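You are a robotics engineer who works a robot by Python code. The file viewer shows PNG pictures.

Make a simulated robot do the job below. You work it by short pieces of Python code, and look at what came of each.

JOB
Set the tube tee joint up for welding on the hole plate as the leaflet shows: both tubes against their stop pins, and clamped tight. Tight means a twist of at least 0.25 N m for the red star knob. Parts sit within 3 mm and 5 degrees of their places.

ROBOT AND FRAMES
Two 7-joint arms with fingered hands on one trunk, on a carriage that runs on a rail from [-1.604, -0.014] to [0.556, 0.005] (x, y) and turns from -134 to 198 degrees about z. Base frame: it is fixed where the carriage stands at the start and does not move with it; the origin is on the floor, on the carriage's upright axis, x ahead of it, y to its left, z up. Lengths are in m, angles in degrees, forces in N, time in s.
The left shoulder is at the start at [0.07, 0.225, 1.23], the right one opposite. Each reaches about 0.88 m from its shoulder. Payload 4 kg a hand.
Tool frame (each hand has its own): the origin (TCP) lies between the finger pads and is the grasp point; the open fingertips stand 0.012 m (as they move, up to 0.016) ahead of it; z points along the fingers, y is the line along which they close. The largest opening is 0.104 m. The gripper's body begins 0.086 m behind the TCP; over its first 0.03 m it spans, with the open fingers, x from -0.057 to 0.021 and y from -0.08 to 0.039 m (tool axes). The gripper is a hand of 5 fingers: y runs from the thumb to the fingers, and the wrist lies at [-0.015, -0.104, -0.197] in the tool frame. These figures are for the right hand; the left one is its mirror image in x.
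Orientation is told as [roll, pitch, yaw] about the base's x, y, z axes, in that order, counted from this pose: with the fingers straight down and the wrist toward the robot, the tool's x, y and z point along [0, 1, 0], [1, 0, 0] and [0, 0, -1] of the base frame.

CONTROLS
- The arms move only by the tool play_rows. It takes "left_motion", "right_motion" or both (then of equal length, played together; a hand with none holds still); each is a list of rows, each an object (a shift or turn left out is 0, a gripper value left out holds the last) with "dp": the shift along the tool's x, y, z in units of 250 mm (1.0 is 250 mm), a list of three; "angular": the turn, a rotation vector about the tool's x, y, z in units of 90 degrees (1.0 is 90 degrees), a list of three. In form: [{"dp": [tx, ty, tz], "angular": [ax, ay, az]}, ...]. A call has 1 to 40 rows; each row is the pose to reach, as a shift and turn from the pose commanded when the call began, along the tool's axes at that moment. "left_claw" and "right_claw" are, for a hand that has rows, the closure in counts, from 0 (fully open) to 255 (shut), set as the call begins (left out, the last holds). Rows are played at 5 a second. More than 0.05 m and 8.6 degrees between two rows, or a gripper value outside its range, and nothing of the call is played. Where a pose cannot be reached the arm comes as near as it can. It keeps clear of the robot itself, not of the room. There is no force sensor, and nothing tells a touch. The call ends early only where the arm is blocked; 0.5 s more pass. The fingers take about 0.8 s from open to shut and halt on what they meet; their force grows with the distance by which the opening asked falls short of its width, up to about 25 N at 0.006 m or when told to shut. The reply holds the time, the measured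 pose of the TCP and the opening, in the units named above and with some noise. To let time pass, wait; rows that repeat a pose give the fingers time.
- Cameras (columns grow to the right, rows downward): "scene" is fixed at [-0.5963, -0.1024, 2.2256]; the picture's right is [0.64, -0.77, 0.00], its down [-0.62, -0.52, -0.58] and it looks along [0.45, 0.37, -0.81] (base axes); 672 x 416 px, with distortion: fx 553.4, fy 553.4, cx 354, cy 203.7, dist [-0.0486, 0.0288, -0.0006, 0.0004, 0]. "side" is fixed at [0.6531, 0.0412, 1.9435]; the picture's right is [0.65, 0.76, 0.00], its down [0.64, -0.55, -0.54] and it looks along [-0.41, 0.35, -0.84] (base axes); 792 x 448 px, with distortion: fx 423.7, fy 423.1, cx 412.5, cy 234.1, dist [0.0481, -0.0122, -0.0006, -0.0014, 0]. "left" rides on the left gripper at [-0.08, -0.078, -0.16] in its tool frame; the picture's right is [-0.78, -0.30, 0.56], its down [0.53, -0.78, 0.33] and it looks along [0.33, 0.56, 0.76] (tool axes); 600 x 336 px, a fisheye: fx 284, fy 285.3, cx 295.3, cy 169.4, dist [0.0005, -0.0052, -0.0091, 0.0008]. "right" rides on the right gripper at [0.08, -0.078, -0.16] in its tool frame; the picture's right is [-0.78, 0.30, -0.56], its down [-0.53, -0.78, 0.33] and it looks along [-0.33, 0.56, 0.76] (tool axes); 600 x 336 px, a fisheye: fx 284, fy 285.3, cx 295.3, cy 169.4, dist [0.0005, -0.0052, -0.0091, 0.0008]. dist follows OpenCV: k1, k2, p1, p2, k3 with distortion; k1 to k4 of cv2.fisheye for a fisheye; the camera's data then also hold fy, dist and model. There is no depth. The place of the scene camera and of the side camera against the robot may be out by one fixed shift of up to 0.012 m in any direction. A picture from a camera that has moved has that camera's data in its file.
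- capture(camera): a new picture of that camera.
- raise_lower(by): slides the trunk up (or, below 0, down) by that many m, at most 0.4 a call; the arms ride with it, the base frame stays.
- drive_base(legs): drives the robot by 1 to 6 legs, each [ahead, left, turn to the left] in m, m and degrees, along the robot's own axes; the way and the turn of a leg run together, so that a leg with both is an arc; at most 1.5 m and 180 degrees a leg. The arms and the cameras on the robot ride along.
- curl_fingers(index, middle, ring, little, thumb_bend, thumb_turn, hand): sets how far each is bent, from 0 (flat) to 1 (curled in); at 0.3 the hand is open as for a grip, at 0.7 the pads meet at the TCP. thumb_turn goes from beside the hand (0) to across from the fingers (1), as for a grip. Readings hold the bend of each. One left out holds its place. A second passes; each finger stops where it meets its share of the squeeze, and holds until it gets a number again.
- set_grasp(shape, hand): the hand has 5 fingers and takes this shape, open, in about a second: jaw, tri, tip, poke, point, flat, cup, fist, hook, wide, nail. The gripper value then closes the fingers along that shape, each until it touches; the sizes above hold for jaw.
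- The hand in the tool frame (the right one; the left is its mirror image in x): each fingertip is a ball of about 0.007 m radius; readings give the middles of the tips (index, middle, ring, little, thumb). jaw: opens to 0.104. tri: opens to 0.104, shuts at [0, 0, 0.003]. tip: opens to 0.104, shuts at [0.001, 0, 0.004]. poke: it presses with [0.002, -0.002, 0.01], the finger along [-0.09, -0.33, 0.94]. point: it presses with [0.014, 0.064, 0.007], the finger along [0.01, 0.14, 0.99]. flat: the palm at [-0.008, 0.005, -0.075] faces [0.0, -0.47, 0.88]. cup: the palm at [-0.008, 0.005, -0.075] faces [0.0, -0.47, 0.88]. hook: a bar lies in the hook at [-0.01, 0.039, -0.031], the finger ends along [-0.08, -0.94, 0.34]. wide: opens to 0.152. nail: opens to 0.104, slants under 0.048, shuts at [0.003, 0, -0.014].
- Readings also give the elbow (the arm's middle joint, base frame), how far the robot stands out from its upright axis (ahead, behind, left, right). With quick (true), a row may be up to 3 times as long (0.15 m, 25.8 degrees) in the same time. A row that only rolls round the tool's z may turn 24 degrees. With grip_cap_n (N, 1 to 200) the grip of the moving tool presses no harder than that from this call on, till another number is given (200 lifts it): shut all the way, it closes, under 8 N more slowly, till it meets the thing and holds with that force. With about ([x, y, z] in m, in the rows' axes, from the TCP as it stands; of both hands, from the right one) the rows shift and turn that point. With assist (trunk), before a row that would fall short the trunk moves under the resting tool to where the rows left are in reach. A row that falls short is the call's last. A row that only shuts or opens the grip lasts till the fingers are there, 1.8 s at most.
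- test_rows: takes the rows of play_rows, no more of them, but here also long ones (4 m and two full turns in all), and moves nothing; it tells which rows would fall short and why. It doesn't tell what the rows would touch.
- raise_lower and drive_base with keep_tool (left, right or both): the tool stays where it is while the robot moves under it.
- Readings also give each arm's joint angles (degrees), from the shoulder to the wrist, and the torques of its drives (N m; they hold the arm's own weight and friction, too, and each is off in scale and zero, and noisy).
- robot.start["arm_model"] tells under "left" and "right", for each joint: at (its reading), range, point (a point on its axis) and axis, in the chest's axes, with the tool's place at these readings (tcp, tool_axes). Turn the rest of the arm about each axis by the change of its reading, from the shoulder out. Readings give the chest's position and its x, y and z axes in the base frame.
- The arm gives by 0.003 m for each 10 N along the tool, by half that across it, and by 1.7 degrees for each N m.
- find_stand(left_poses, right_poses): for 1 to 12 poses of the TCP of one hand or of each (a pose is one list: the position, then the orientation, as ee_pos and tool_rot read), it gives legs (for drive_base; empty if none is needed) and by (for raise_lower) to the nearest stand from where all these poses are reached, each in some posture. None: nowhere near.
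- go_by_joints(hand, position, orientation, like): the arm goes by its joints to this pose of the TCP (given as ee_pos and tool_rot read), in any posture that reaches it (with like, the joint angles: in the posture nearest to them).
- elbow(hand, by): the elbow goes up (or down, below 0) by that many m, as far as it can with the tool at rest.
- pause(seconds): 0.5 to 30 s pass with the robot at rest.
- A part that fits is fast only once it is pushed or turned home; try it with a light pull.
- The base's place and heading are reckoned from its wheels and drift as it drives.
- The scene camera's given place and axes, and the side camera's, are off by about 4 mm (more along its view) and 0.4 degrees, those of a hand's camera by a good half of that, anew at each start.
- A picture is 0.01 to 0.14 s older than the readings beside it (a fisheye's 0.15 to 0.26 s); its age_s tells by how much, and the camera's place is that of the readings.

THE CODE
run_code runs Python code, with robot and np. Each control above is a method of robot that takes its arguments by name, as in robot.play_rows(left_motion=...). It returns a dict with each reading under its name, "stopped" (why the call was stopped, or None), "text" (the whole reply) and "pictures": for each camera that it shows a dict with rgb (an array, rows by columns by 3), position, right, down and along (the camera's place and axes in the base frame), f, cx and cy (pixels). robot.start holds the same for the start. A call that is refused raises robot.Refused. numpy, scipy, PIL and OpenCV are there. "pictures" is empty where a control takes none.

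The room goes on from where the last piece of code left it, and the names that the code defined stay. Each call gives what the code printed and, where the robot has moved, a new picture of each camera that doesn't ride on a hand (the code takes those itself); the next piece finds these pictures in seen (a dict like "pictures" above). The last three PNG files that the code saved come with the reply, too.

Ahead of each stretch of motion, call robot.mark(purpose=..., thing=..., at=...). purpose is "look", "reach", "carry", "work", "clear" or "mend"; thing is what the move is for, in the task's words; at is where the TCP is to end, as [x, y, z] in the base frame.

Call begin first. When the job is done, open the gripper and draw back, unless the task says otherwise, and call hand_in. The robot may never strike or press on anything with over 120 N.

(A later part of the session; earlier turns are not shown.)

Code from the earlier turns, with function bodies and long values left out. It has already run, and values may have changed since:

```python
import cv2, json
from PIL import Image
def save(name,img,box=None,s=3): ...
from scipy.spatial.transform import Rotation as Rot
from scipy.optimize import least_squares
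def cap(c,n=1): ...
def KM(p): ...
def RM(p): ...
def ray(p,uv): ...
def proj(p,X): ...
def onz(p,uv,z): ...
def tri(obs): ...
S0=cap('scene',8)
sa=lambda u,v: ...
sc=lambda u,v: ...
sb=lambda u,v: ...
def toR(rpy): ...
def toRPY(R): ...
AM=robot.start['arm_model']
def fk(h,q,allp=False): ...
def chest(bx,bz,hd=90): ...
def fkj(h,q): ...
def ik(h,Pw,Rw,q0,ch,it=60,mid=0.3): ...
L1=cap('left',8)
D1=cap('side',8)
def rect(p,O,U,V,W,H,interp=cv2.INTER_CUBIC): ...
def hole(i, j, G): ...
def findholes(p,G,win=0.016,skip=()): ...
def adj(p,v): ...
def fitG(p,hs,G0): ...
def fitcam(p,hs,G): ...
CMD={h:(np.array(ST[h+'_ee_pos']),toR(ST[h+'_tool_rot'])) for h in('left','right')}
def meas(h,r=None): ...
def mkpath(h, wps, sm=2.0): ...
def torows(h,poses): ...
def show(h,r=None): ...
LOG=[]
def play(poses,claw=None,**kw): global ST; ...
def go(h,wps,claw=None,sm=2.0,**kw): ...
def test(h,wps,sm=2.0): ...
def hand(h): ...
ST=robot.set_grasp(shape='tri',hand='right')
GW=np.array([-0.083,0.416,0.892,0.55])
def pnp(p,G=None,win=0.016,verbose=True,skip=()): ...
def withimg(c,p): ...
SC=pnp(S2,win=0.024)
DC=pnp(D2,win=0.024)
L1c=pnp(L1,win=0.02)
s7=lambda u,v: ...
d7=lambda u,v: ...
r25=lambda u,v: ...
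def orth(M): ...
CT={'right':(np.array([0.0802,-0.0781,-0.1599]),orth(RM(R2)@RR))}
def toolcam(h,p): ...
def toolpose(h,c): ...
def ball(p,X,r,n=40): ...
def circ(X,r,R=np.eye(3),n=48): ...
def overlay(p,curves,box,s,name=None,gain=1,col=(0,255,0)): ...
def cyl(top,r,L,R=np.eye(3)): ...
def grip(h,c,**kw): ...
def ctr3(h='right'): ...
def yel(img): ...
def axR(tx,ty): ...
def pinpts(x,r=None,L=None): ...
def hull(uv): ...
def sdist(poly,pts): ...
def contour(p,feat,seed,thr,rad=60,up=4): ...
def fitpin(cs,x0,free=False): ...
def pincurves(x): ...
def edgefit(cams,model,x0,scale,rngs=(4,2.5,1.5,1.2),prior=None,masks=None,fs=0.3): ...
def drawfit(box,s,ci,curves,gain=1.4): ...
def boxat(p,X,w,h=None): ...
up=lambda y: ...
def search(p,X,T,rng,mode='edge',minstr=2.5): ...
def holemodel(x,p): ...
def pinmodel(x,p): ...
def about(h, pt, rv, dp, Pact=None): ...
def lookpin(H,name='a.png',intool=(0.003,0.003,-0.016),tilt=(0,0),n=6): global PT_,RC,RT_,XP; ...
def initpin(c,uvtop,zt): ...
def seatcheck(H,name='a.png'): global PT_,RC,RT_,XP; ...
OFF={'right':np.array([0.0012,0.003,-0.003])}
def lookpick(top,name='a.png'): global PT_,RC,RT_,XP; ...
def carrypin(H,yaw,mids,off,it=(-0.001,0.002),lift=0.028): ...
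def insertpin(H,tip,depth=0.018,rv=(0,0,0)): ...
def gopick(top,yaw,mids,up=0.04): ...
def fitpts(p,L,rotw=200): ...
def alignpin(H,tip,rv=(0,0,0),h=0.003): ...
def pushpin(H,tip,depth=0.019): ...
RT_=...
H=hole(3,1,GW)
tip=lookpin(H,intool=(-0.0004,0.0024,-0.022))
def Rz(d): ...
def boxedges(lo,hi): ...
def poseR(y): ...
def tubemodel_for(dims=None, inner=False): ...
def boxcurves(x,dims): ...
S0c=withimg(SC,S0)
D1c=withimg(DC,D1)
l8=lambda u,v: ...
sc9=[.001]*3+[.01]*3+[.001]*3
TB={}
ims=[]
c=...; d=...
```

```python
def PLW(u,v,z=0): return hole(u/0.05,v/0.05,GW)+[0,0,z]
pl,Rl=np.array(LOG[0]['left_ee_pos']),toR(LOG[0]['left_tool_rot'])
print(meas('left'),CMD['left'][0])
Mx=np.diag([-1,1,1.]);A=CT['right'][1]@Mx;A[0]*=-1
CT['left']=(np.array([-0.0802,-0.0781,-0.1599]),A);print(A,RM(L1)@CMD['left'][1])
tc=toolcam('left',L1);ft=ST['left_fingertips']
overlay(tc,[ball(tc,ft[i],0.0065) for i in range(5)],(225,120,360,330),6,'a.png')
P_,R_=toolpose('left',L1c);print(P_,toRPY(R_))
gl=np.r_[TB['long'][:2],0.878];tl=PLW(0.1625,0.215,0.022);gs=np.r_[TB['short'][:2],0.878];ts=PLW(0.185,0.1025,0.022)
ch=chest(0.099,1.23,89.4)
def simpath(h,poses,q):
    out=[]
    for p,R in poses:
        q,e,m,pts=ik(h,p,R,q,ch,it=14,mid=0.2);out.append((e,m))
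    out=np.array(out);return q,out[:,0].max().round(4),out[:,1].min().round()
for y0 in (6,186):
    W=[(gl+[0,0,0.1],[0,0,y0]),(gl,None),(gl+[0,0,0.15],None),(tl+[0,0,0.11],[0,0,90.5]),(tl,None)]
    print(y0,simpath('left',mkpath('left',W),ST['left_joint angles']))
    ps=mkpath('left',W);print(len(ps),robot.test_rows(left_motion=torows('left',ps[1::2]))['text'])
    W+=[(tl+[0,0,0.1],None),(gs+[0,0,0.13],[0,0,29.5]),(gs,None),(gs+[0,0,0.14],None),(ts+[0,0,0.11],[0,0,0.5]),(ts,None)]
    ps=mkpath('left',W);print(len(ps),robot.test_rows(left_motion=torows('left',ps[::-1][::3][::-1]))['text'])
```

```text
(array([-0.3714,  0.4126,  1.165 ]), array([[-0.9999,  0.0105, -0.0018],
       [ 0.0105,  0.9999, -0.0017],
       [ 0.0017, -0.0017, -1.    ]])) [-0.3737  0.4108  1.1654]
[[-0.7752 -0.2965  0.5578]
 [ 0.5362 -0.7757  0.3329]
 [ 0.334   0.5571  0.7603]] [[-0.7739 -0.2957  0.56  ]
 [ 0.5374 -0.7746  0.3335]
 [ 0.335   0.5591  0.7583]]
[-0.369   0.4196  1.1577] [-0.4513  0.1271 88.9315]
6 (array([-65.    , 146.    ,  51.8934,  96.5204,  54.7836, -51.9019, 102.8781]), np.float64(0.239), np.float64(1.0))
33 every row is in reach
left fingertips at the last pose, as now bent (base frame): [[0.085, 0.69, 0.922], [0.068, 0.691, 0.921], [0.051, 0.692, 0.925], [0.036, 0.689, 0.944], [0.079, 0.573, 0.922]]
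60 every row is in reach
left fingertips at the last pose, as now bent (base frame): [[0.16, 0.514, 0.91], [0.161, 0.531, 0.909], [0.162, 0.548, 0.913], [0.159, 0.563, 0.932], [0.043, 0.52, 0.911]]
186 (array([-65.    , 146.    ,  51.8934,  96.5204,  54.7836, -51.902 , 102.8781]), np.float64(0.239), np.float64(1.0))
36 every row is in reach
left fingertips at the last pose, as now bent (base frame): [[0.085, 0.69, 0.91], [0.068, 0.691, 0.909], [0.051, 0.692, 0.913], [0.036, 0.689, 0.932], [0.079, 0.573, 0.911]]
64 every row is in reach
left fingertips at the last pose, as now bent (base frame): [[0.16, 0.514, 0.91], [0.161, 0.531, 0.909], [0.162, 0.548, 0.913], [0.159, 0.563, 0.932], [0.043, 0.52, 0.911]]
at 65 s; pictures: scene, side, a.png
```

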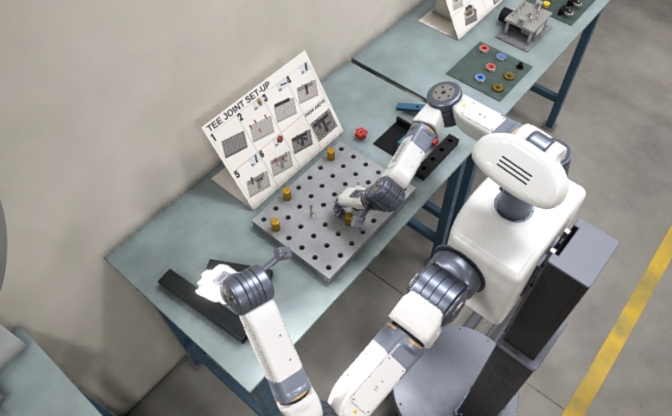

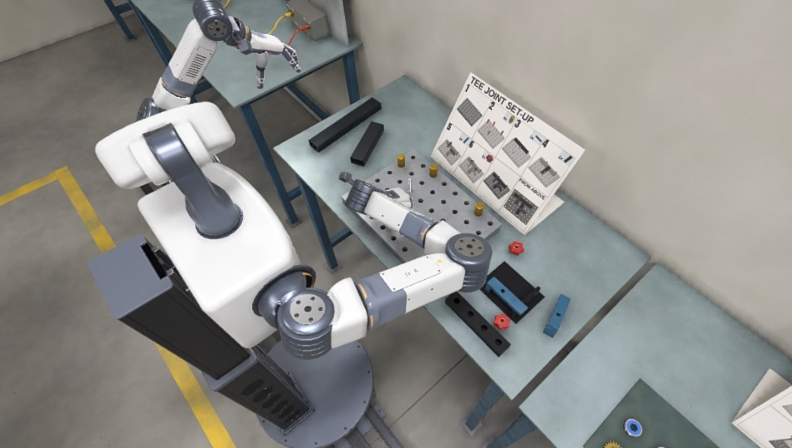

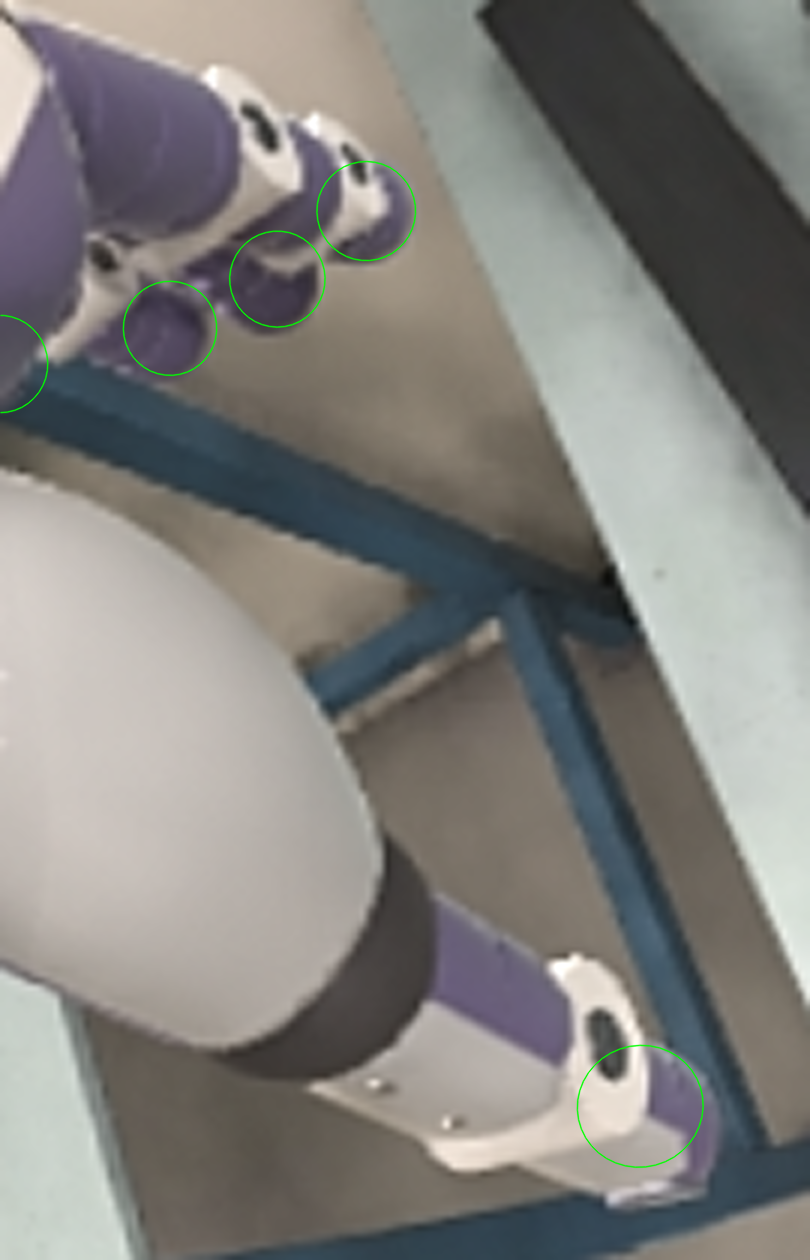

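```python
def ik(h,Pw,Rw,q0,ch,it=60,mid=0.05):
    c,Rc=ch;Pt=Rc.T@(np.array(Pw)-c);Rt=Rc.T@Rw
    rg=np.array(AM[h]['range']);q=np.array(q0,float);md=rg.mean(1);hw=(rg[:,1]-rg[:,0])/2
    for k in range(it):
        P_,R_,J,pts=fkj(h,q)
        e=np.r_[Pt-P_,0.3*Rot.from_matrix(Rt@R_.T).as_rotvec()]
        J=J.copy();J[3:]*=0.3
        Jp=J.T@np.linalg.inv(J@J.T+2e-4*np.eye(6))
        nv=np.linalg.svd(J)[2][-1]
        g=-((q-md)/hw)**5*mid*(k<it-4)
        dq=Jp@e+nv*(nv@g)
        dq*=min(1,0.15/max(abs(dq).max(),1e-9))
        q=np.clip(q+np.degrees(dq),rg[:,0]+1,rg[:,1]-1)
    P_,R_,J,pts=fkj(h,q)
    err=np.linalg.norm(np.r_[Pt-P_,0.3*Rot.from_matrix(Rt@R_.T).as_rotvec()])
    return q,err,np.minimum(q-rg[:,0],rg[:,1]-q).min(),(Rc@pts.T).T+c
def simpath(h,poses,q,every=5):
    for i,(p,R) in enumerate(poses):
        q,e,m,pts=ik(h,p,R,q,ch,it=10,mid=0.03)
        if i%every==every-1 or i==len(poses)-1: print('  ',i,p.round(3),toRPY(R)[2].round(),q.round(),round(e,4),round(m),'elbow',pts[3].round(2))
    return q
for y0 in (6,186):
    W=[(gl+[0,0,0.1],[0,0,y0]),(gl,None),(gl+[0,0,0.15],None),(tl+[0,0,0.11],[0,0,90.5]),(tl,None)]
    print(y0);simpath('left',mkpath('left',W),ST['left_joint angles'],4)
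print(fk('left',ST['left_joint angles'])[0]@ch[1].T+ch[0],ST['left_ee_pos'])
```

```text
6
   3 [-0.374  0.462  1.116] 67.0 [ -2.  77.  29. 105.  91. -83. -11.] 0.0 32 elbow [-0.46  0.09  1.16]
   7 [-0.374  0.529  1.049] 38.0 [-39. 109.  25.  80. 142. -58. -66.] 0.0 22 elbow [-0.44  0.16  1.31]
   11 [-0.374  0.595  0.979] 9.0 [ -65.  130.   36.   44.  163.  -79. -108.] 0.1009 1 elbow [-0.38  0.29  1.31]
   15 [-0.374  0.602  0.939] 6.0 [ -65.  131.   37.   42.  163.  -79. -113.] 0.1643 1 elbow [-0.37  0.29  1.31]
   19 [-0.297  0.607  1.027] 20.0 [-62. 129.  36.  64. 160. -63. -86.] 0.0 4 elbow [-0.38  0.28  1.32]
   23 [-0.139  0.618  1.026] 50.0 [-51. 141.  26.  93. 145. -22. -30.] 0.0 6 elbow [-0.33  0.3   1.39]
   27 [0.019 0.629 1.025] 80.0 [-45. 146.   6. 108. 163.  13.  17.] 0.2866 1 elbow [-0.31  0.29  1.42]
   31 [0.077 0.633 0.925] 90.0 [-57. 146.  10. 111. 163.  35.  -1.] 0.2671 1 elbow [-0.31  0.32  1.37]
   32 [0.077 0.633 0.914] 90.0 [-59. 146.  13. 110. 163.  37. -13.] 0.2523 1 elbow [-0.31  0.33  1.36]
186
   3 [-0.374  0.455  1.122] 112.0 [ -7.  80.  31. 119.  66. -89.  43.] 0.0 25 elbow [-0.46  0.09  1.18]
   7 [-0.374  0.514  1.064] 142.0 [-28. 113.  20. 111.  67. -72.  92.] 0.0 33 elbow [-0.43  0.16  1.34]
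   11 [-0.374  0.573  1.006] 171.0 [-53. 133.  28.  90.  81. -74. 120.] 0.0 13 elbow [-0.37  0.28  1.36]
   15 [-0.374  0.602  0.902] -174.0 [-65. 146.  21.  72.  96. -65. 129.] 0.0625 1 elbow [-0.31  0.34  1.33]
   19 [-0.358  0.603  1.022] -177.0 [-56. 144.  25.  79.  95. -75. 123.] 0.0 3 elbow [-0.31  0.32  1.37]
   23 [-0.222  0.612  1.027] 154.0 [-57. 146.  38.  94.  82. -74. 119.] 0.0035 1 elbow [-0.3   0.32  1.38]
   27 [-0.081  0.622  1.025] 124.0 [-65. 146.  57.  98.  70. -74. 106.] 0.0379 1 elbow [-0.3   0.34  1.34]
   31 [0.058 0.631 1.021] 95.0 [-65. 146.  62.  96.  67. -62.  90.] 0.1508 1 elbow [-0.3   0.34  1.34]
   35 [0.077 0.633 0.914] 90.0 [-65. 146.  52.  97.  55. -52. 103.] 0.2391 1 elbow [-0.3   0.34  1.34]
[-0.3728  0.41    1.1659] [-0.3714, 0.4126, 1.165]
at 65 s; pictures: none, as the robot has not moved
```

```python
def go2(Wl,Wr,claw=None,sm=2.0,**kw):
    return play({'left':mkpath('left',Wl,sm),'right':mkpath('right',Wr,sm)},claw,**kw)
OFF['left']=np.array([0.003,0.006,-0.006])
gl=np.r_[TB['long'][:2],0.877]-OFF['left']
p0=CMD['right'][0]
Wr=[(p0+[0,0,0.04],None,0.025),(p0+[0.02,0,0.10],[0,0,90]),([0.43,0.52,1.07],[0,0,90])]
Wl=[(gl+[0,0,0.11],[0,0,186]),(gl+[0,0,0.05],None,0.025)]
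r=robot.test_rows(left_motion=torows('left',mkpath('left',Wl)));print(r['text'])
robot.mark(purpose="reach",thing="long tube",at=gl.tolist())
ST=robot.set_grasp(shape='tri',hand='left')
go2(Wl,Wr,{'left':80});hand('left')
LC=cap('left',6);save('a.png',LC['rgb'],None,2)
```

```text
every row is in reach
left fingertips at the last pose, as now bent (base frame): [[-0.434, 0.597, 0.93], [-0.433, 0.58, 0.929], [-0.433, 0.562, 0.933], [-0.428, 0.548, 0.952], [-0.317, 0.603, 0.931]]
left t 70.9 stopped None pos [-0.3767  0.596   0.9335] rot [0.0, 0.0, -174.1] w 0.0718 dP(mm) [ 0.7 -0.   0.5] dR [ 0.   0.  -0.1]
   q [-66.5, 143.9, 24.0, 75.1, 93.0, -69.2, 128.7] tau [17.53, 3.52, 1.72, -2.87, -0.54, -0.54, 0.03] chestz 1.2274
right t 70.9 stopped None pos [0.4303 0.5191 1.0714] rot [0.0, -0.1, 89.8] w 0.047 dP(mm) [ 0.3 -0.9  1.4] dR [ 0.1 -0.  -0.2]
   q [90.9, 75.3, -83.6, 119.5, -112.7, 69.8, -132.8] tau [9.07, -0.69, 7.95, 0.34, -0.49, -0.26, -0.06] chestz 1.2274
tri 0.0718 [0.42, 0.43, 0.95, 0.96, 0.43, 0.99] [[-0.0097, 0.043, 0.0038], [0.0091, 0.0428, 0.0046], [0.0253, -0.007, -0.0544], [0.0365, -0.0079, -0.062], [-0.0002, -0.0436, 0.003]]
at 71 s; pictures: scene, side, a.png
```

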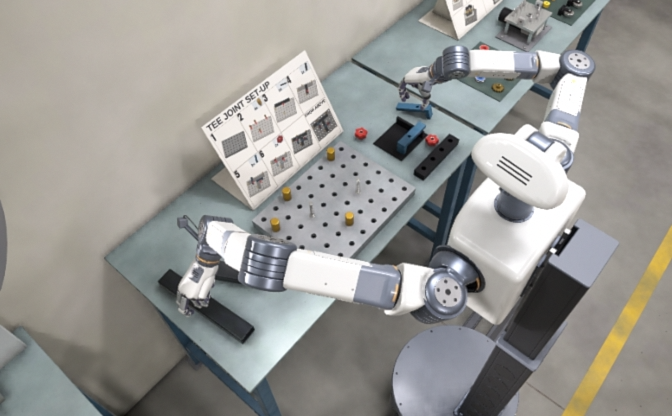

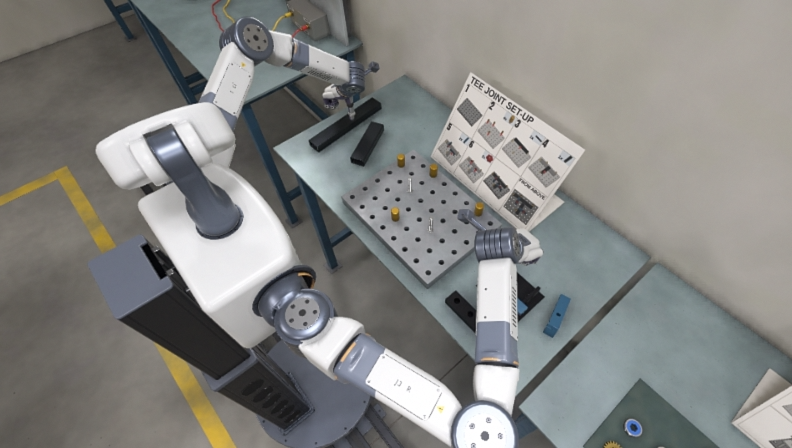

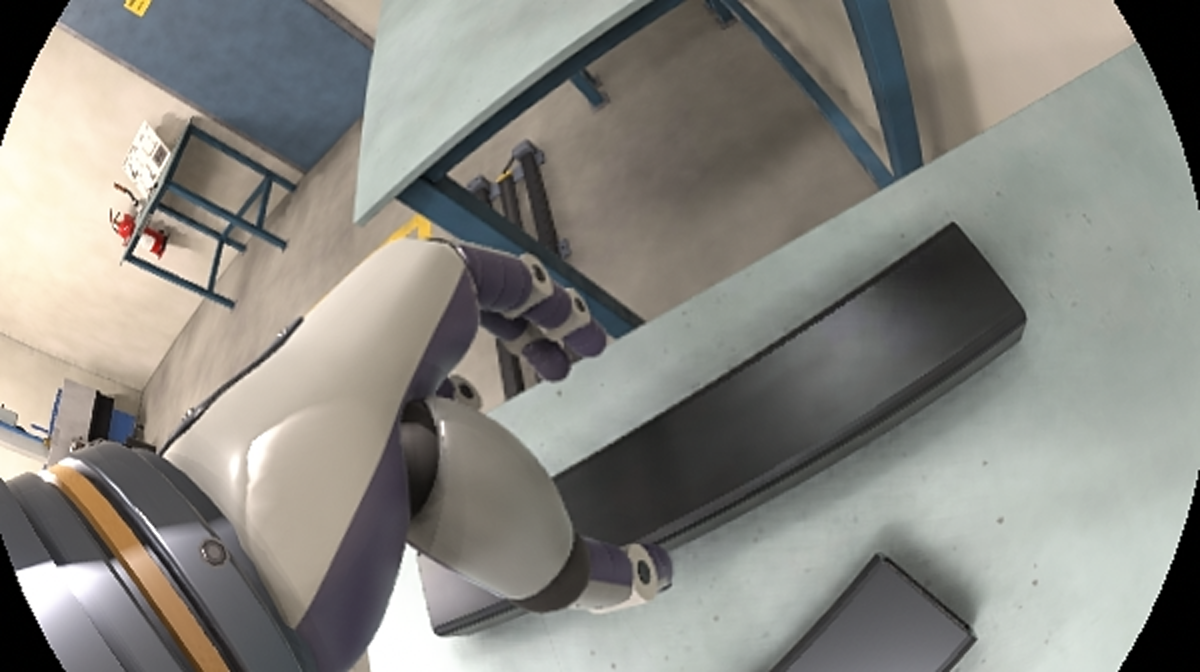

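```python
def camfit_obj(p,models,v0=np.zeros(6),rngs=(6,4,2.5,1.5,1.2),rotw=300,mask=None):
    # move the camera so that known objects fit
    v=np.array(v0,float)
    for rg in rngs:
        q=adj(p,v);data=[]
        for model,x in models:
            X,T,md=model(x,q)(x);tg,n,ok,_=search(q,X,T,rg)
            if mask is not None: ok&=mask(tg)
            data.append((X[ok],tg[ok],n[ok]))
        X,tg,n=[np.vstack([d[i] for d in data]) for i in range(3)]
        s=least_squares(lambda w:np.r_[((proj(adj(p,w),X)-tg)*n).sum(1),w[3:]*rotw],v,loss='cauchy',f_scale=0.3*max(1,rg/1.5));v=s.x
    print('camfit',(v[:3]*1000).round(1),np.degrees(v[3:]).round(2),len(X),np.median(abs(s.fun)).round(2));return adj(p,v)
LM=np.zeros((336,600),np.uint8)
cv2.fillPoly(LM,[np.int32(np.array([[0,470],[160,430],[400,225],[470,230],[550,250],[615,335],[575,390],[500,395],[570,470],[600,530],[680,535],[680,605],[560,625],[410,560],[350,672],[0,672]])/2)],1)
lmask=lambda tg:LM[np.clip(tg[:,1].astype(int),0,335),np.clip(tg[:,0].astype(int),0,599)]==0
DL=(0.301,0.0465,0.028);DS=(0.1805,0.0465,0.028)
xl=TB['long'][:6].copy();xs=TB['short'][:6].copy();xl[2]=xs[2]=0.8847
LCc=camfit_obj(LC,[(tubemodel_for(DL),xl),(tubemodel_for(DS),xs)],np.r_[OFF['left'],0,0,0],mask=lmask)
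P_,R_=toolpose('left',LCc);print(P_,toRPY(R_),'off',P_-CMD['left'][0],'tube in tool',R_.T@(xl[:3]-P_))
overlay(LCc,boxcurves(xl,DL)+boxcurves(xs,DS),(180,80,540,336),4,'a.png',gain=1.5)
ch=chest(0.099,ST['chest position'][2],89.4)
def selfmotion(h,p,R,q):
    for sg in (1,-1):
        qq=ik(h,p,R,q,ch,it=30,mid=0)[0];prev=None;rg=np.array(AM[h]['range'])
        for k in range(60):
            J=fkj(h,qq)[2];nv=np.linalg.svd(J)[2][-1]
            nv=nv*(sg*np.sign(nv[0]) if prev is None else np.sign(nv@prev));prev=nv
            qq,e,m,pts=ik(h,p,R,qq+6*nv,ch,it=5,mid=0)
            if e>0.004: break
            if k%5==0: print('  ',sg,qq.round(),round(m),'elbow',pts[3].round(2))
selfmotion('left',*CMD['left'],ST['left_joint angles'])
W=[(gl,None,0.02),(gl+[0,0,0.14],None),(tl+[0,0,0.11],[0,0,90.5]),(tl,None)]
W=[(a[0],[0,0,186] if i<2 else [0,0,90.5]) for i,a in enumerate(W)]
r=test('left',W)
```

```text
camfit [ 11.8   1.9 -11.3] [ 0.34  3.58 -0.37] 128 0.25
[-0.3755  0.5999  0.9264] [  -0.8352   -3.3679 -174.2544] off [ 0.0019  0.0038 -0.0066] tube in tool [-0.0014 -0.0038  0.0416]
22 rows: left hand would fall short: row 2, 14, 15, 16, 17, 18, 19, 20, 21, 22 (row 2: joint 1, 2 at its end (1 is at the shoulder); short by 0.015 m and 0.0 degrees; another posture of the arm reaches the last pose; with assist the robot looks for a place from which the rows are in reach)
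left fingertips at the last pose, as now bent (base frame): [[0.088, 0.675, 0.909], [0.07, 0.674, 0.909], [0.054, 0.625, 0.968], [0.042, 0.624, 0.975], [0.079, 0.588, 0.91]]
at 71 s; pictures: scene, side, a.png
```

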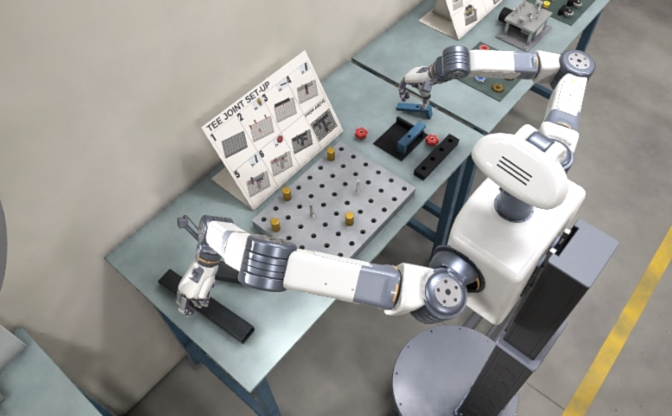

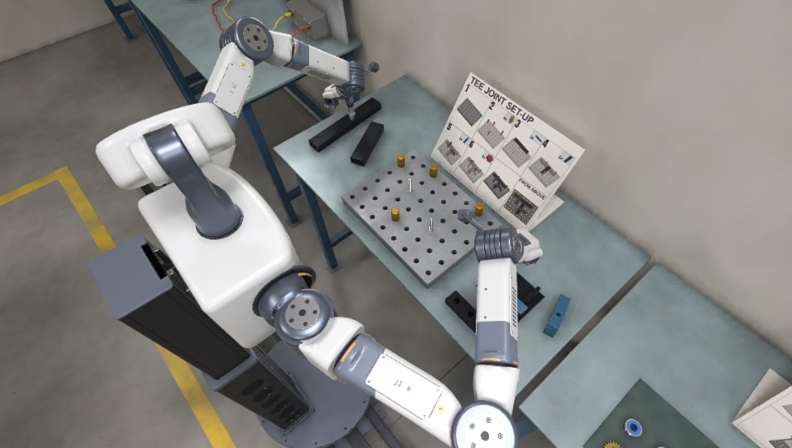

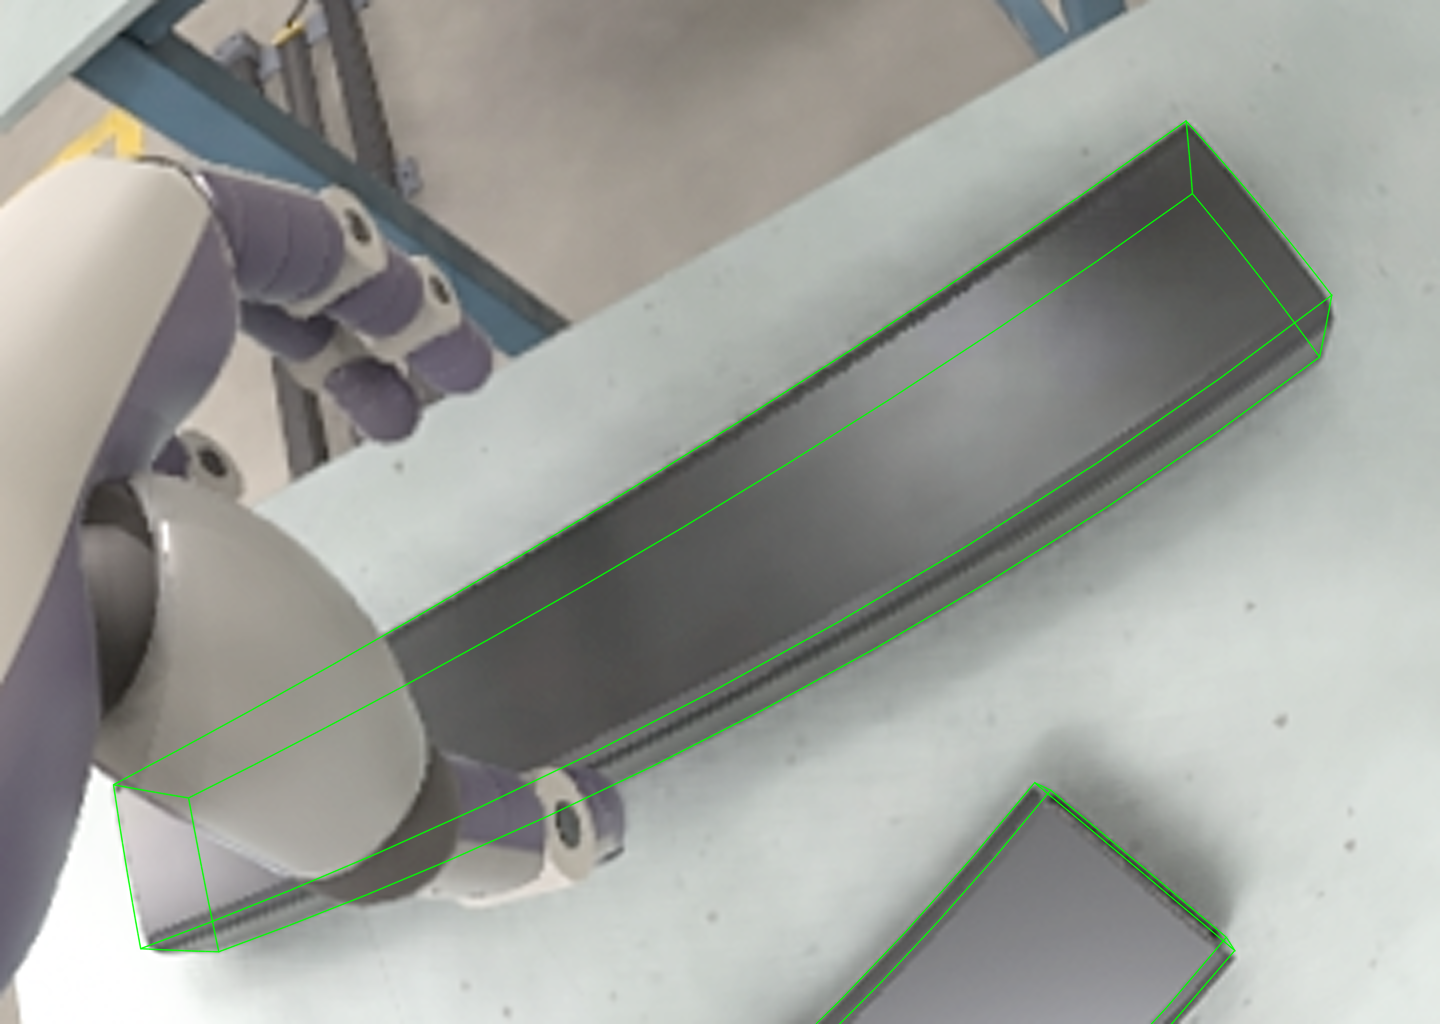

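```python
LCc=camfit_obj(LC,[(tubemodel_for(DL),xl),(tubemodel_for(DS),xs)],np.r_[OFF['left'],0,0,0],mask=lmask,rotw=3000)
P_,R_=toolpose('left',LCc);print(P_,toRPY(R_),'off',P_-CMD['left'][0],'tube in tool',R_.T@(xl[:3]-P_))
qn=np.array(ST['left_joint angles']);ph=gl+[0,0,0.10]
rng=np.random.default_rng(0);sols=[]
for k in range(60):
    q0=np.array([rng.uniform(10,100),rng.uniform(10,80),rng.uniform(-110,20),80,rng.uniform(-40,80),-60,rng.uniform(60,160)])
    q,e,m,pts=ik('left',ph,toR([0,0,186]),q0,ch,it=40,mid=0)
    if e<0.001 and m>5: sols.append((pts[3][2],q,m,pts[3]))
sols.sort(key=lambda s:s[0])
for s in sols[::3]:
    q=s[1];dev=[];zs=[]
    for t in np.linspace(0,1,21):
        p=ch[1]@fk('left',qn+(q-qn)*t)[0]+ch[0];dev.append(p-ph)
    dev=np.array(dev);i=np.argmax(np.linalg.norm(dev,axis=1))
    print(q.round(),round(s[2]),s[3].round(2),'dev',dev[i].round(2),'minz',dev[:,2].min().round(3))
```

```text
camfit [-2.3  4.7 -8. ] [-0.  0.  0.] 99 0.23
[-0.3792  0.6013  0.9256] [  -0.1257    0.1598 -173.9045] off [-0.0018  0.0052 -0.0074] tube in tool [-0.0002 -0.0047  0.0409]
[  74.   52.  -73.   77.   46. -109.  113.] 6 [-0.38  0.29  1.17] dev [-0.3  -0.27  0.03] minz -0.099
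[  75.   53.  -75.   77.   47. -108.  114.] 7 [-0.38  0.29  1.18] dev [-0.3  -0.27  0.02] minz -0.101
[  82.   53.  -85.   77.   53. -105.  116.] 10 [-0.38  0.29  1.2 ] dev [-0.3  -0.28  0.01] minz -0.111
[  84.   53.  -88.   77.   55. -104.  117.] 11 [-0.38  0.29  1.2 ] dev [-0.3  -0.28  0.01] minz -0.114
[  86.   53.  -93.   77.   57. -103.  118.] 12 [-0.38  0.29  1.21] dev [-0.29 -0.28  0.01] minz -0.119
[  99.   52. -113.   77.   68.  -95.  122.] 20 [-0.38  0.3   1.25] dev [-0.29 -0.3  -0.02] minz -0.146
at 71 s; pictures: none, as the robot has not moved
```

```python
def trunk(by,keep=None):
    global ST
    z0=ST['chest position'][2]
    r=robot.raise_lower(by=by,**({'keep_tool':keep} if keep else {}));ST=r
    for h in CMD:
        if keep not in (h,'both'): CMD[h]=(CMD[h][0]+[0,0,by],CMD[h][1])
        show(h)
robot.mark(purpose="reach",thing="long tube",at=[-0.374,0.596,0.884])
trunk(-0.049)
LC=cap('left',6)
LCc=camfit_obj(LC,[(tubemodel_for(DL),xl),(tubemodel_for(DS),xs)],np.r_[-0.002,0.005,-0.008,0,0,0],mask=lmask,rotw=3000)
P_,R_=toolpose('left',LCc);it=R_.T@(xl[:3]-P_);print(P_,toRPY(R_),'off',P_-CMD['left'][0],'tube in tool',it)
overlay(LCc,boxcurves(xl,DL)+boxcurves(xs,DS),(180,40,580,336),3.5,'a.png',gain=1.5)
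ch=chest(0.099,ST['chest position'][2],89.4)
p0=CMD['left'][0]
for via,yv in (([-0.37,0.42,1.05],120),([-0.37,0.40,1.08],100),([-0.33,0.40,1.05],100)):
    W=[(p0+[0,0,0.07],[0,0,186],0.025),(via,[0,0,yv]),([-0.2,0.5,1.03],[0,0,95]),(tl+[0,0,0.11],[0,0,90.5]),(tl,None)]
    print(via,yv);test('left',W);simpath('left',mkpath('left',W),ST['left_joint angles'],3)
```

```text
left t 72.2 stopped None pos [-0.3782  0.5973  0.884 ] rot [0.0, 0.0, -174.1] w 0.0718 dP(mm) [-0.8  1.3  0. ] dR [ 0.   0.  -0.1]
   q [-66.2, 144.0, 23.7, 75.1, 93.3, -69.0, 128.6] tau [16.85, 4.87, 2.72, -3.53, -0.54, -0.5, 0.03] chestz 1.1779
right t 72.2 stopped None pos [0.4304 0.5181 1.0233] rot [0.0, -0.1, 89.8] w 0.047 dP(mm) [ 0.4 -1.9  2.3] dR [ 0.1 -0.  -0.2]
   q [92.6, 75.3, -85.2, 119.4, -112.3, 69.6, -132.7] tau [9.21, -0.05, 7.91, 0.34, -0.59, -0.48, -0.11] chestz 1.1779
camfit [-2.6  5.5 -5.5] [0. 0. 0.] 105 0.22
[-0.38    0.6006  0.8794] [  -0.1557    0.0692 -174.016 ] off [-0.0027  0.0046 -0.0046] tube in tool [-0.0009 -0.0058 -0.0052]
[-0.37, 0.42, 1.05] 120
28 rows: left hand would fall short: row 23, 24, 25, 26, 27, 28 (row 23: joint 1, 2 at its end (1 is at the shoulder); short by 0.024 m and 0.0 degrees; another posture of the arm reaches the last pose; with assist the robot looks for a place from which the rows are in reach)
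left fingertips at the last pose, as now bent (base frame): [[0.086, 0.675, 0.909], [0.068, 0.674, 0.909], [0.052, 0.625, 0.968], [0.041, 0.624, 0.975], [0.078, 0.588, 0.91]]
   2 [-0.377  0.596  0.933] -174.0 [-61. 143.  25.  77.  94. -74. 126.] 0.0 4 elbow [-0.32  0.32  1.3 ]
   5 [-0.376  0.554  0.977] 170.0 [-46. 133.  21.  95.  83. -72. 119.] 0.0 14 elbow [-0.37  0.26  1.33]
   8 [-0.373  0.496  1.009] 148.0 [-23. 119.  11. 114.  70. -71. 102.] 0.0 28 elbow [-0.42  0.16  1.32]
   11 [-0.37   0.437  1.041] 126.0 [ 20. 111. -21. 125.  70. -65.  75.] 0.0 19 elbow [-0.45  0.05  1.29]
   14 [-0.288  0.459  1.04 ] 108.0 [  1. 103.   4. 129.  70. -67.  65.] 0.0 15 elbow [-0.46  0.09  1.26]
   17 [-0.172  0.513  1.029] 95.0 [-31. 127.  28. 124.  72. -50.  76.] 0.0 20 elbow [-0.39  0.2   1.35]
   20 [-0.056  0.569  1.027] 93.0 [-47. 146.  44. 113.  75. -51.  85.] 0.0009 1 elbow [-0.3   0.3   1.36]
   23 [0.057 0.623 1.021] 91.0 [-65. 146.  68.  97.  71. -65.  82.] 0.1134 1 elbow [-0.3   0.34  1.29]
   26 [0.077 0.633 0.925] 90.0 [-65. 146.  58.  96.  62. -57.  93.] 0.1931 1 elbow [-0.3   0.34  1.29]
   27 [0.077 0.633 0.914] 90.0 [-65. 146.  57.  96.  61. -56.  95.] 0.2002 1 elbow [-0.3   0.34  1.29]
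[-0.37, 0.4, 1.08] 100
31 rows: left hand would fall short: row 26, 27, 28, 29, 30, 31 (row 26: joint 1, 2 at its end (1 is at the shoulder); short by 0.023 m and 0.0 degrees; another posture of the arm reaches the last pose; with assist the robot looks for a place from which the rows are in reach)
left fingertips at the last pose, as now bent (base frame): [[0.086, 0.675, 0.909], [0.068, 0.674, 0.909], [0.052, 0.625, 0.968], [0.041, 0.624, 0.975], [0.078, 0.588, 0.91]]
   2 [-0.377  0.596  0.933] -174.0 [-61. 143.  25.  77.  94. -74. 126.] 0.0 4 elbow [-0.32  0.32  1.3 ]
   5 [-0.376  0.56   0.977] 170.0 [-46. 134.  22.  94.  83. -72. 118.] 0.0 13 elbow [-0.36  0.26  1.33]
   8 [-0.374  0.51   1.009] 148.0 [-27. 120.  14. 111.  71. -69. 102.] 0.0 27 elbow [-0.42  0.17  1.33]
   11 [-0.372  0.46   1.042] 126.0 [ 12. 106. -11. 121.  69. -69.  73.] 0.0 23 elbow [-0.45  0.08  1.27]
   14 [-0.368  0.412  1.073] 105.0 [ 37. 119. -35. 125.  88. -51.  41.] 0.0 19 elbow [-0.43 -0.    1.31]
   17 [-0.283  0.451  1.054] 97.0 [ 17.  99.  -8. 128.  76. -67.  50.] 0.0 16 elbow [-0.46  0.08  1.23]
   20 [-0.173  0.513  1.03 ] 95.0 [-31. 127.  28. 124.  73. -49.  76.] 0.0 20 elbow [-0.39  0.2   1.35]
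   23 [-0.056  0.569  1.027] 93.0 [-47. 146.  44. 113.  75. -51.  85.] 0.0008 1 elbow [-0.3   0.3   1.36]
   26 [0.057 0.623 1.021] 91.0 [-65. 146.  68.  97.  71. -65.  82.] 0.113 1 elbow [-0.3   0.34  1.29]
   29 [0.077 0.633 0.925] 90.0 [-65. 146.  58.  96.  62. -57.  93.] 0.1931 1 elbow [-0.3   0.34  1.29]
   30 [0.077 0.633 0.914] 90.0 [-65. 146.  57.  96.  61. -56.  95.] 0.2002 1 elbow [-0.3   0.34  1.29]
[-0.33, 0.4, 1.05] 100
30 rows: left hand would fall short: row 25, 26, 27, 28, 29, 30 (row 25: joint 1, 2 at its end (1 is at the shoulder); short by 0.022 m and 0.0 degrees; another posture of the arm reaches the last pose; with assist the robot looks for a place from which the rows are in reach)
left fingertips at the last pose, as now bent (base frame): [[0.086, 0.675, 0.909], [0.068, 0.674, 0.909], [0.052, 0.625, 0.968], [0.041, 0.624, 0.975], [0.078, 0.588, 0.91]]
   2 [-0.377  0.596  0.933] -174.0 [-61. 143.  25.  77.  94. -74. 126.] 0.0 4 elbow [-0.32  0.32  1.3 ]
   5 [-0.369  0.56   0.972] 170.0 [-47. 135.  22.  95.  83. -72. 120.] 0.0 12 elbow [-0.36  0.27  1.33]
   8 [-0.356  0.51   0.996] 148.0 [-30. 122.  15. 113.  70. -69. 106.] 0.0 25 elbow [-0.41  0.18  1.33]
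   11 [-0.344  0.459  1.021] 126.0 [  2. 107.  -5. 125.  66. -68.  80.] 0.0 19 elbow [-0.45  0.09  1.28]
   14 [-0.33   0.412  1.045] 104.0 [ 30. 118. -32. 131.  79. -49.  53.] 0.0 13 elbow [-0.43  0.02  1.32]
   17 [-0.246  0.465  1.037] 97.0 [-10. 108.  12. 130.  73. -59.  61.] 0.0 14 elbow [-0.45  0.11  1.28]
   20 [-0.135  0.531  1.029] 94.0 [-37. 134.  33. 122.  73. -49.  81.] 0.0 13 elbow [-0.36  0.23  1.36]
   23 [-0.018  0.587  1.026] 92.0 [-56. 146.  54. 108.  74. -57.  84.] 0.0208 1 elbow [-0.3   0.32  1.33]
   26 [0.075 0.631 0.998] 91.0 [-65. 146.  66.  95.  69. -63.  84.] 0.1513 1 elbow [-0.3   0.34  1.29]
   29 [0.077 0.633 0.914] 90.0 [-65. 146.  57.  96.  61. -56.  95.] 0.2002 1 elbow [-0.3   0.34  1.29]
at 72 s; pictures: scene, side, a.png
```

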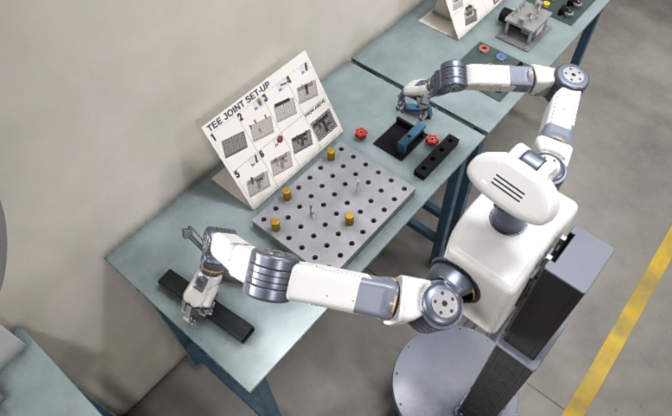

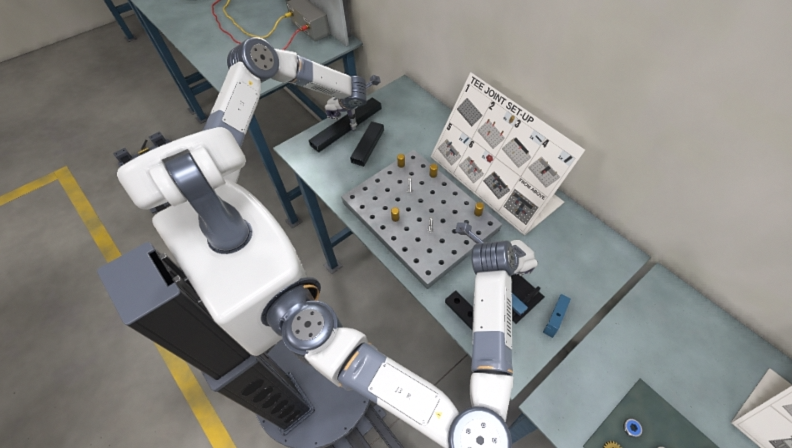

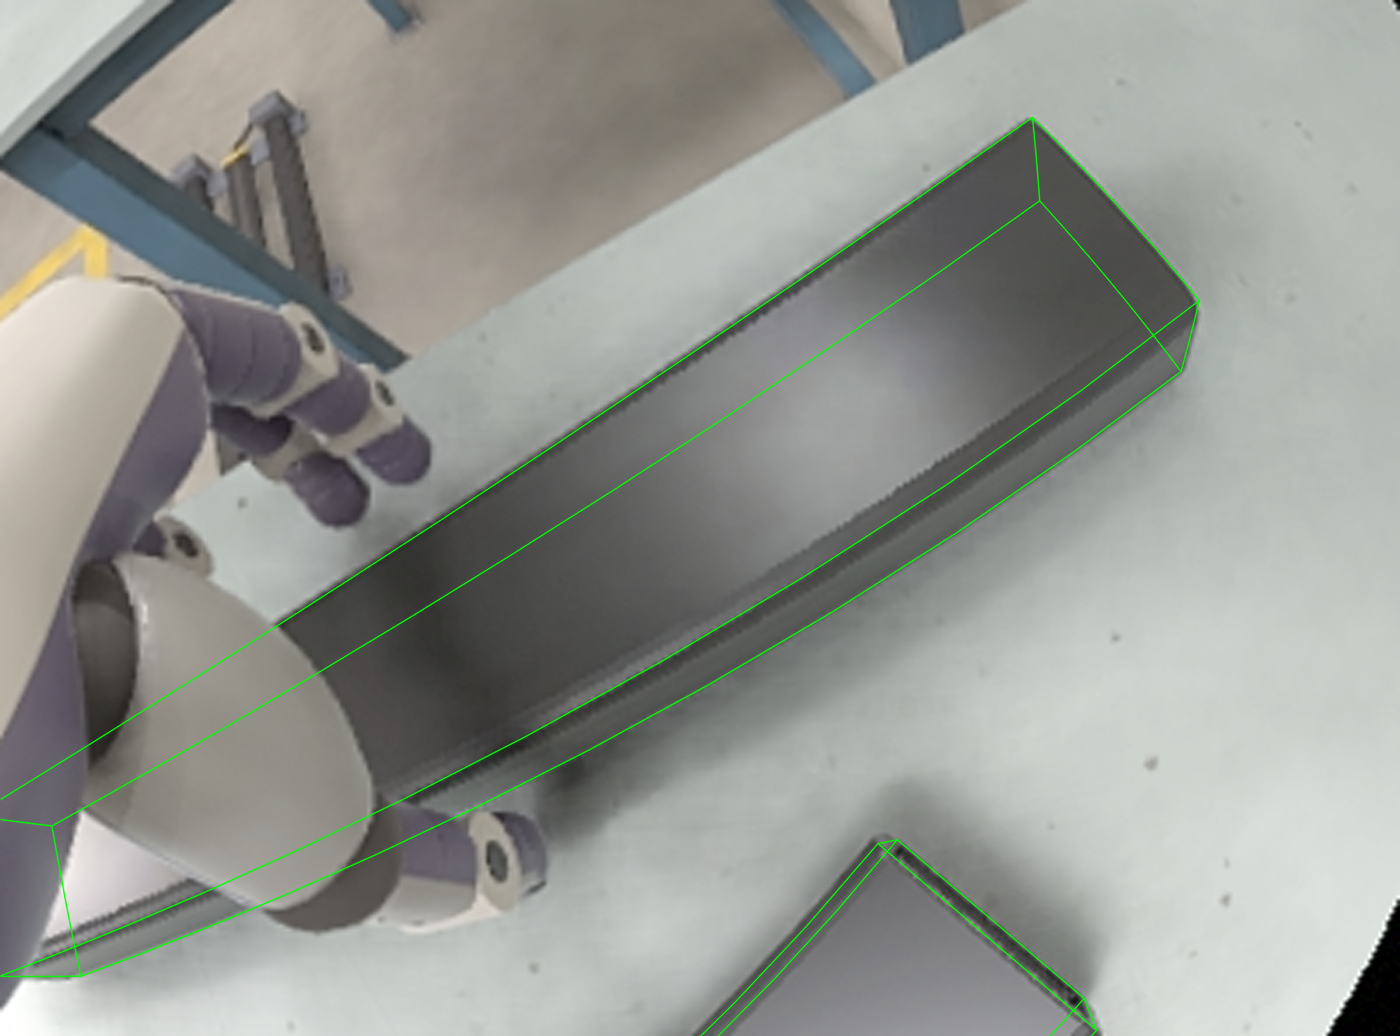

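```python
plift=CMD['left'][0]+[0.005,0,0.13]
W=[(plift,[0,0,186],0.025)]
ql=np.array(ST['left_joint angles'])
for p,R in mkpath('left',W): ql=ik('left',p,R,ql,ch,it=10,mid=0.03)[0]
print(ql.round())
def jline(h,qa,qb):
    Ps=[];tilt=[];ends=[]
    for t in np.linspace(0,1,21):
        p,R=fk(h,qa+(qb-qa)*t);p=ch[1]@p+ch[0];R=ch[1]@R;Ps.append(p);tilt.append(np.degrees(np.arccos(-R[2,2])));ends+= [p+0.15*R[:,0],p-0.15*R[:,0]]
    Ps=np.array(Ps);d=Ps[-1]-Ps[0];t=np.clip((Ps-Ps[0])@d/(d@d),0,1);dev=np.linalg.norm(Ps-Ps[0]-t[:,None]*d,axis=1)
    return dev.max().round(3),Ps[:,2].min().round(3),round(max(tilt)),np.array(ends)[:,2].min().round(3)
cands=[]
for via,yv in (([-0.25,0.50,1.04],110),([-0.15,0.52,1.05],100),([-0.3,0.48,1.04],120),([-0.05,0.56,1.05],95)):
    for q0 in ([10,70,0,120,55,-80,60],[25,55,-20,120,45,-85,60],[45,40,-45,110,35,-85,60]):
        q,e,m,pts=ik('left',via,toR([0,0,yv]),q0,ch,it=30,mid=0)
        print(via,yv,q.round(),round(e,4),round(m),pts[3].round(2),jline('left',ql,q));cands.append((via,yv,q))
```

```text
[-52. 141.  28.  78.  94. -83. 120.]
code41:10: RuntimeWarning: invalid value encountered in arccos
  p,R=fk(h,qa+(qb-qa)*t);p=ch[1]@p+ch[0];R=ch[1]@R;Ps.append(p);tilt.append(np.degrees(np.arccos(-R[2,2])));ends+= [p+0.15*R[:,0],p-0.15*R[:,0]]
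Traceback (most recent call last):
  File "code41", line 17, in <module>
    print(via,yv,q.round(),round(e,4),round(m),pts[3].round(2),jline('left',ql,q));cands.append((via,yv,q))
                                                               ~~~~~^^^^^^^^^^^^^
  File "code41", line 12, in jline
    return dev.max().round(3),Ps[:,2].min().round(3),round(max(tilt)),np.array(ends)[:,2].min().round(3)
                                                     ~~~~~^^^^^^^^^^^
ValueError: cannot convert float NaN to integer
at 72 s; pictures: none, as the robot has not moved
```

```python
def jline(h,qa,qb):
    Ps=[];tilt=[];ends=[]
    for t in np.linspace(0,1,21):
        p,R=fk(h,qa+(qb-qa)*t);p=ch[1]@p+ch[0];R=ch[1]@R;Ps.append(p);tilt.append(np.degrees(np.arccos(min(1,-R[2,2]))));ends+= [p+0.15*R[:,0],p-0.15*R[:,0]]
    Ps=np.array(Ps);d=Ps[-1]-Ps[0];t=np.clip((Ps-Ps[0])@d/(d@d),0,1);dev=np.linalg.norm(Ps-Ps[0]-t[:,None]*d,axis=1)
    return float(dev.max().round(3)),float(Ps[:,2].min().round(3)),round(max(tilt)),float(np.array(ends)[:,2].min().round(3))
cands=[]
for via,yv in (([-0.25,0.50,1.04],110),([-0.15,0.52,1.05],100),([-0.3,0.48,1.04],120),([-0.05,0.56,1.05],95)):
    for q0 in ([10,70,0,120,55,-80,60],[25,55,-20,120,45,-85,60],[45,40,-45,110,35,-85,60]):
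        q,e,m,pts=ik('left',via,toR([0,0,yv]),q0,ch,it=30,mid=0)
        print(via,yv,q.round(),round(e,4),round(m),pts[3].round(2),jline('left',ql,q));cands.append((via,yv,q))
```

```text
[-0.25, 0.5, 1.04] 110 [  43.   62.  -21.  124.   51. -104.   55.] 0.0 11 [-0.42  0.2   1.07] (0.208, 0.99, 13, 0.98)
[-0.25, 0.5, 1.04] 110 [  42.   61.  -20.  124.   50. -105.   54.] 0.0 10 [-0.42  0.2   1.06] (0.208, 0.989, 14, 0.978)
[-0.25, 0.5, 1.04] 110 [  48.   66.  -28.  124.   54. -100.   58.] 0.0 15 [-0.43  0.19  1.09] (0.21, 0.993, 13, 0.986)
[-0.15, 0.52, 1.05] 100 [  55.   47.  -32.  123.   47. -110.   54.] 0.0 5 [-0.37  0.28  1.05] (0.227, 0.95, 19, 0.938)
[-0.15, 0.52, 1.05] 100 [  54.   46.  -31.  123.   46. -111.   53.] 0.0 4 [-0.36  0.28  1.05] (0.227, 0.949, 20, 0.936)
[-0.15, 0.52, 1.05] 100 [  58.   50.  -37.  123.   50. -107.   57.] 0.0 8 [-0.38  0.28  1.07] (0.226, 0.953, 19, 0.943)
[-0.3, 0.48, 1.04] 120 [  36.   70.  -15.  124.   52. -103.   61.] 0.0 12 [-0.44  0.16  1.09] (0.183, 1.011, 10, 1.001)
[-0.3, 0.48, 1.04] 120 [  35.   69.  -13.  124.   51. -104.   60.] 0.0 11 [-0.44  0.16  1.08] (0.183, 1.01, 10, 0.999)
[-0.3, 0.48, 1.04] 120 [ 42.  75. -24. 124.  56. -98.  64.] 0.0 17 [-0.45  0.15  1.12] (0.188, 1.014, 9, 1.006)
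[-0.05, 0.56, 1.05] 95 [  63.   31.  -42.  114.   40. -111.   55.] 0.0 4 [-0.29  0.35  1.06] (0.255, 0.893, 25, 0.881)
[-0.05, 0.56, 1.05] 95 [  62.   30.  -41.  114.   39. -112.   54.] 0.0 3 [-0.28  0.35  1.05] (0.256, 0.892, 25, 0.879)
[-0.05, 0.56, 1.05] 95 [  65.   33.  -45.  114.   42. -109.   57.] 0.0 6 [-0.3   0.34  1.07] (0.254, 0.896, 25, 0.885)
at 72 s; pictures: none, as the robot has not moved
```

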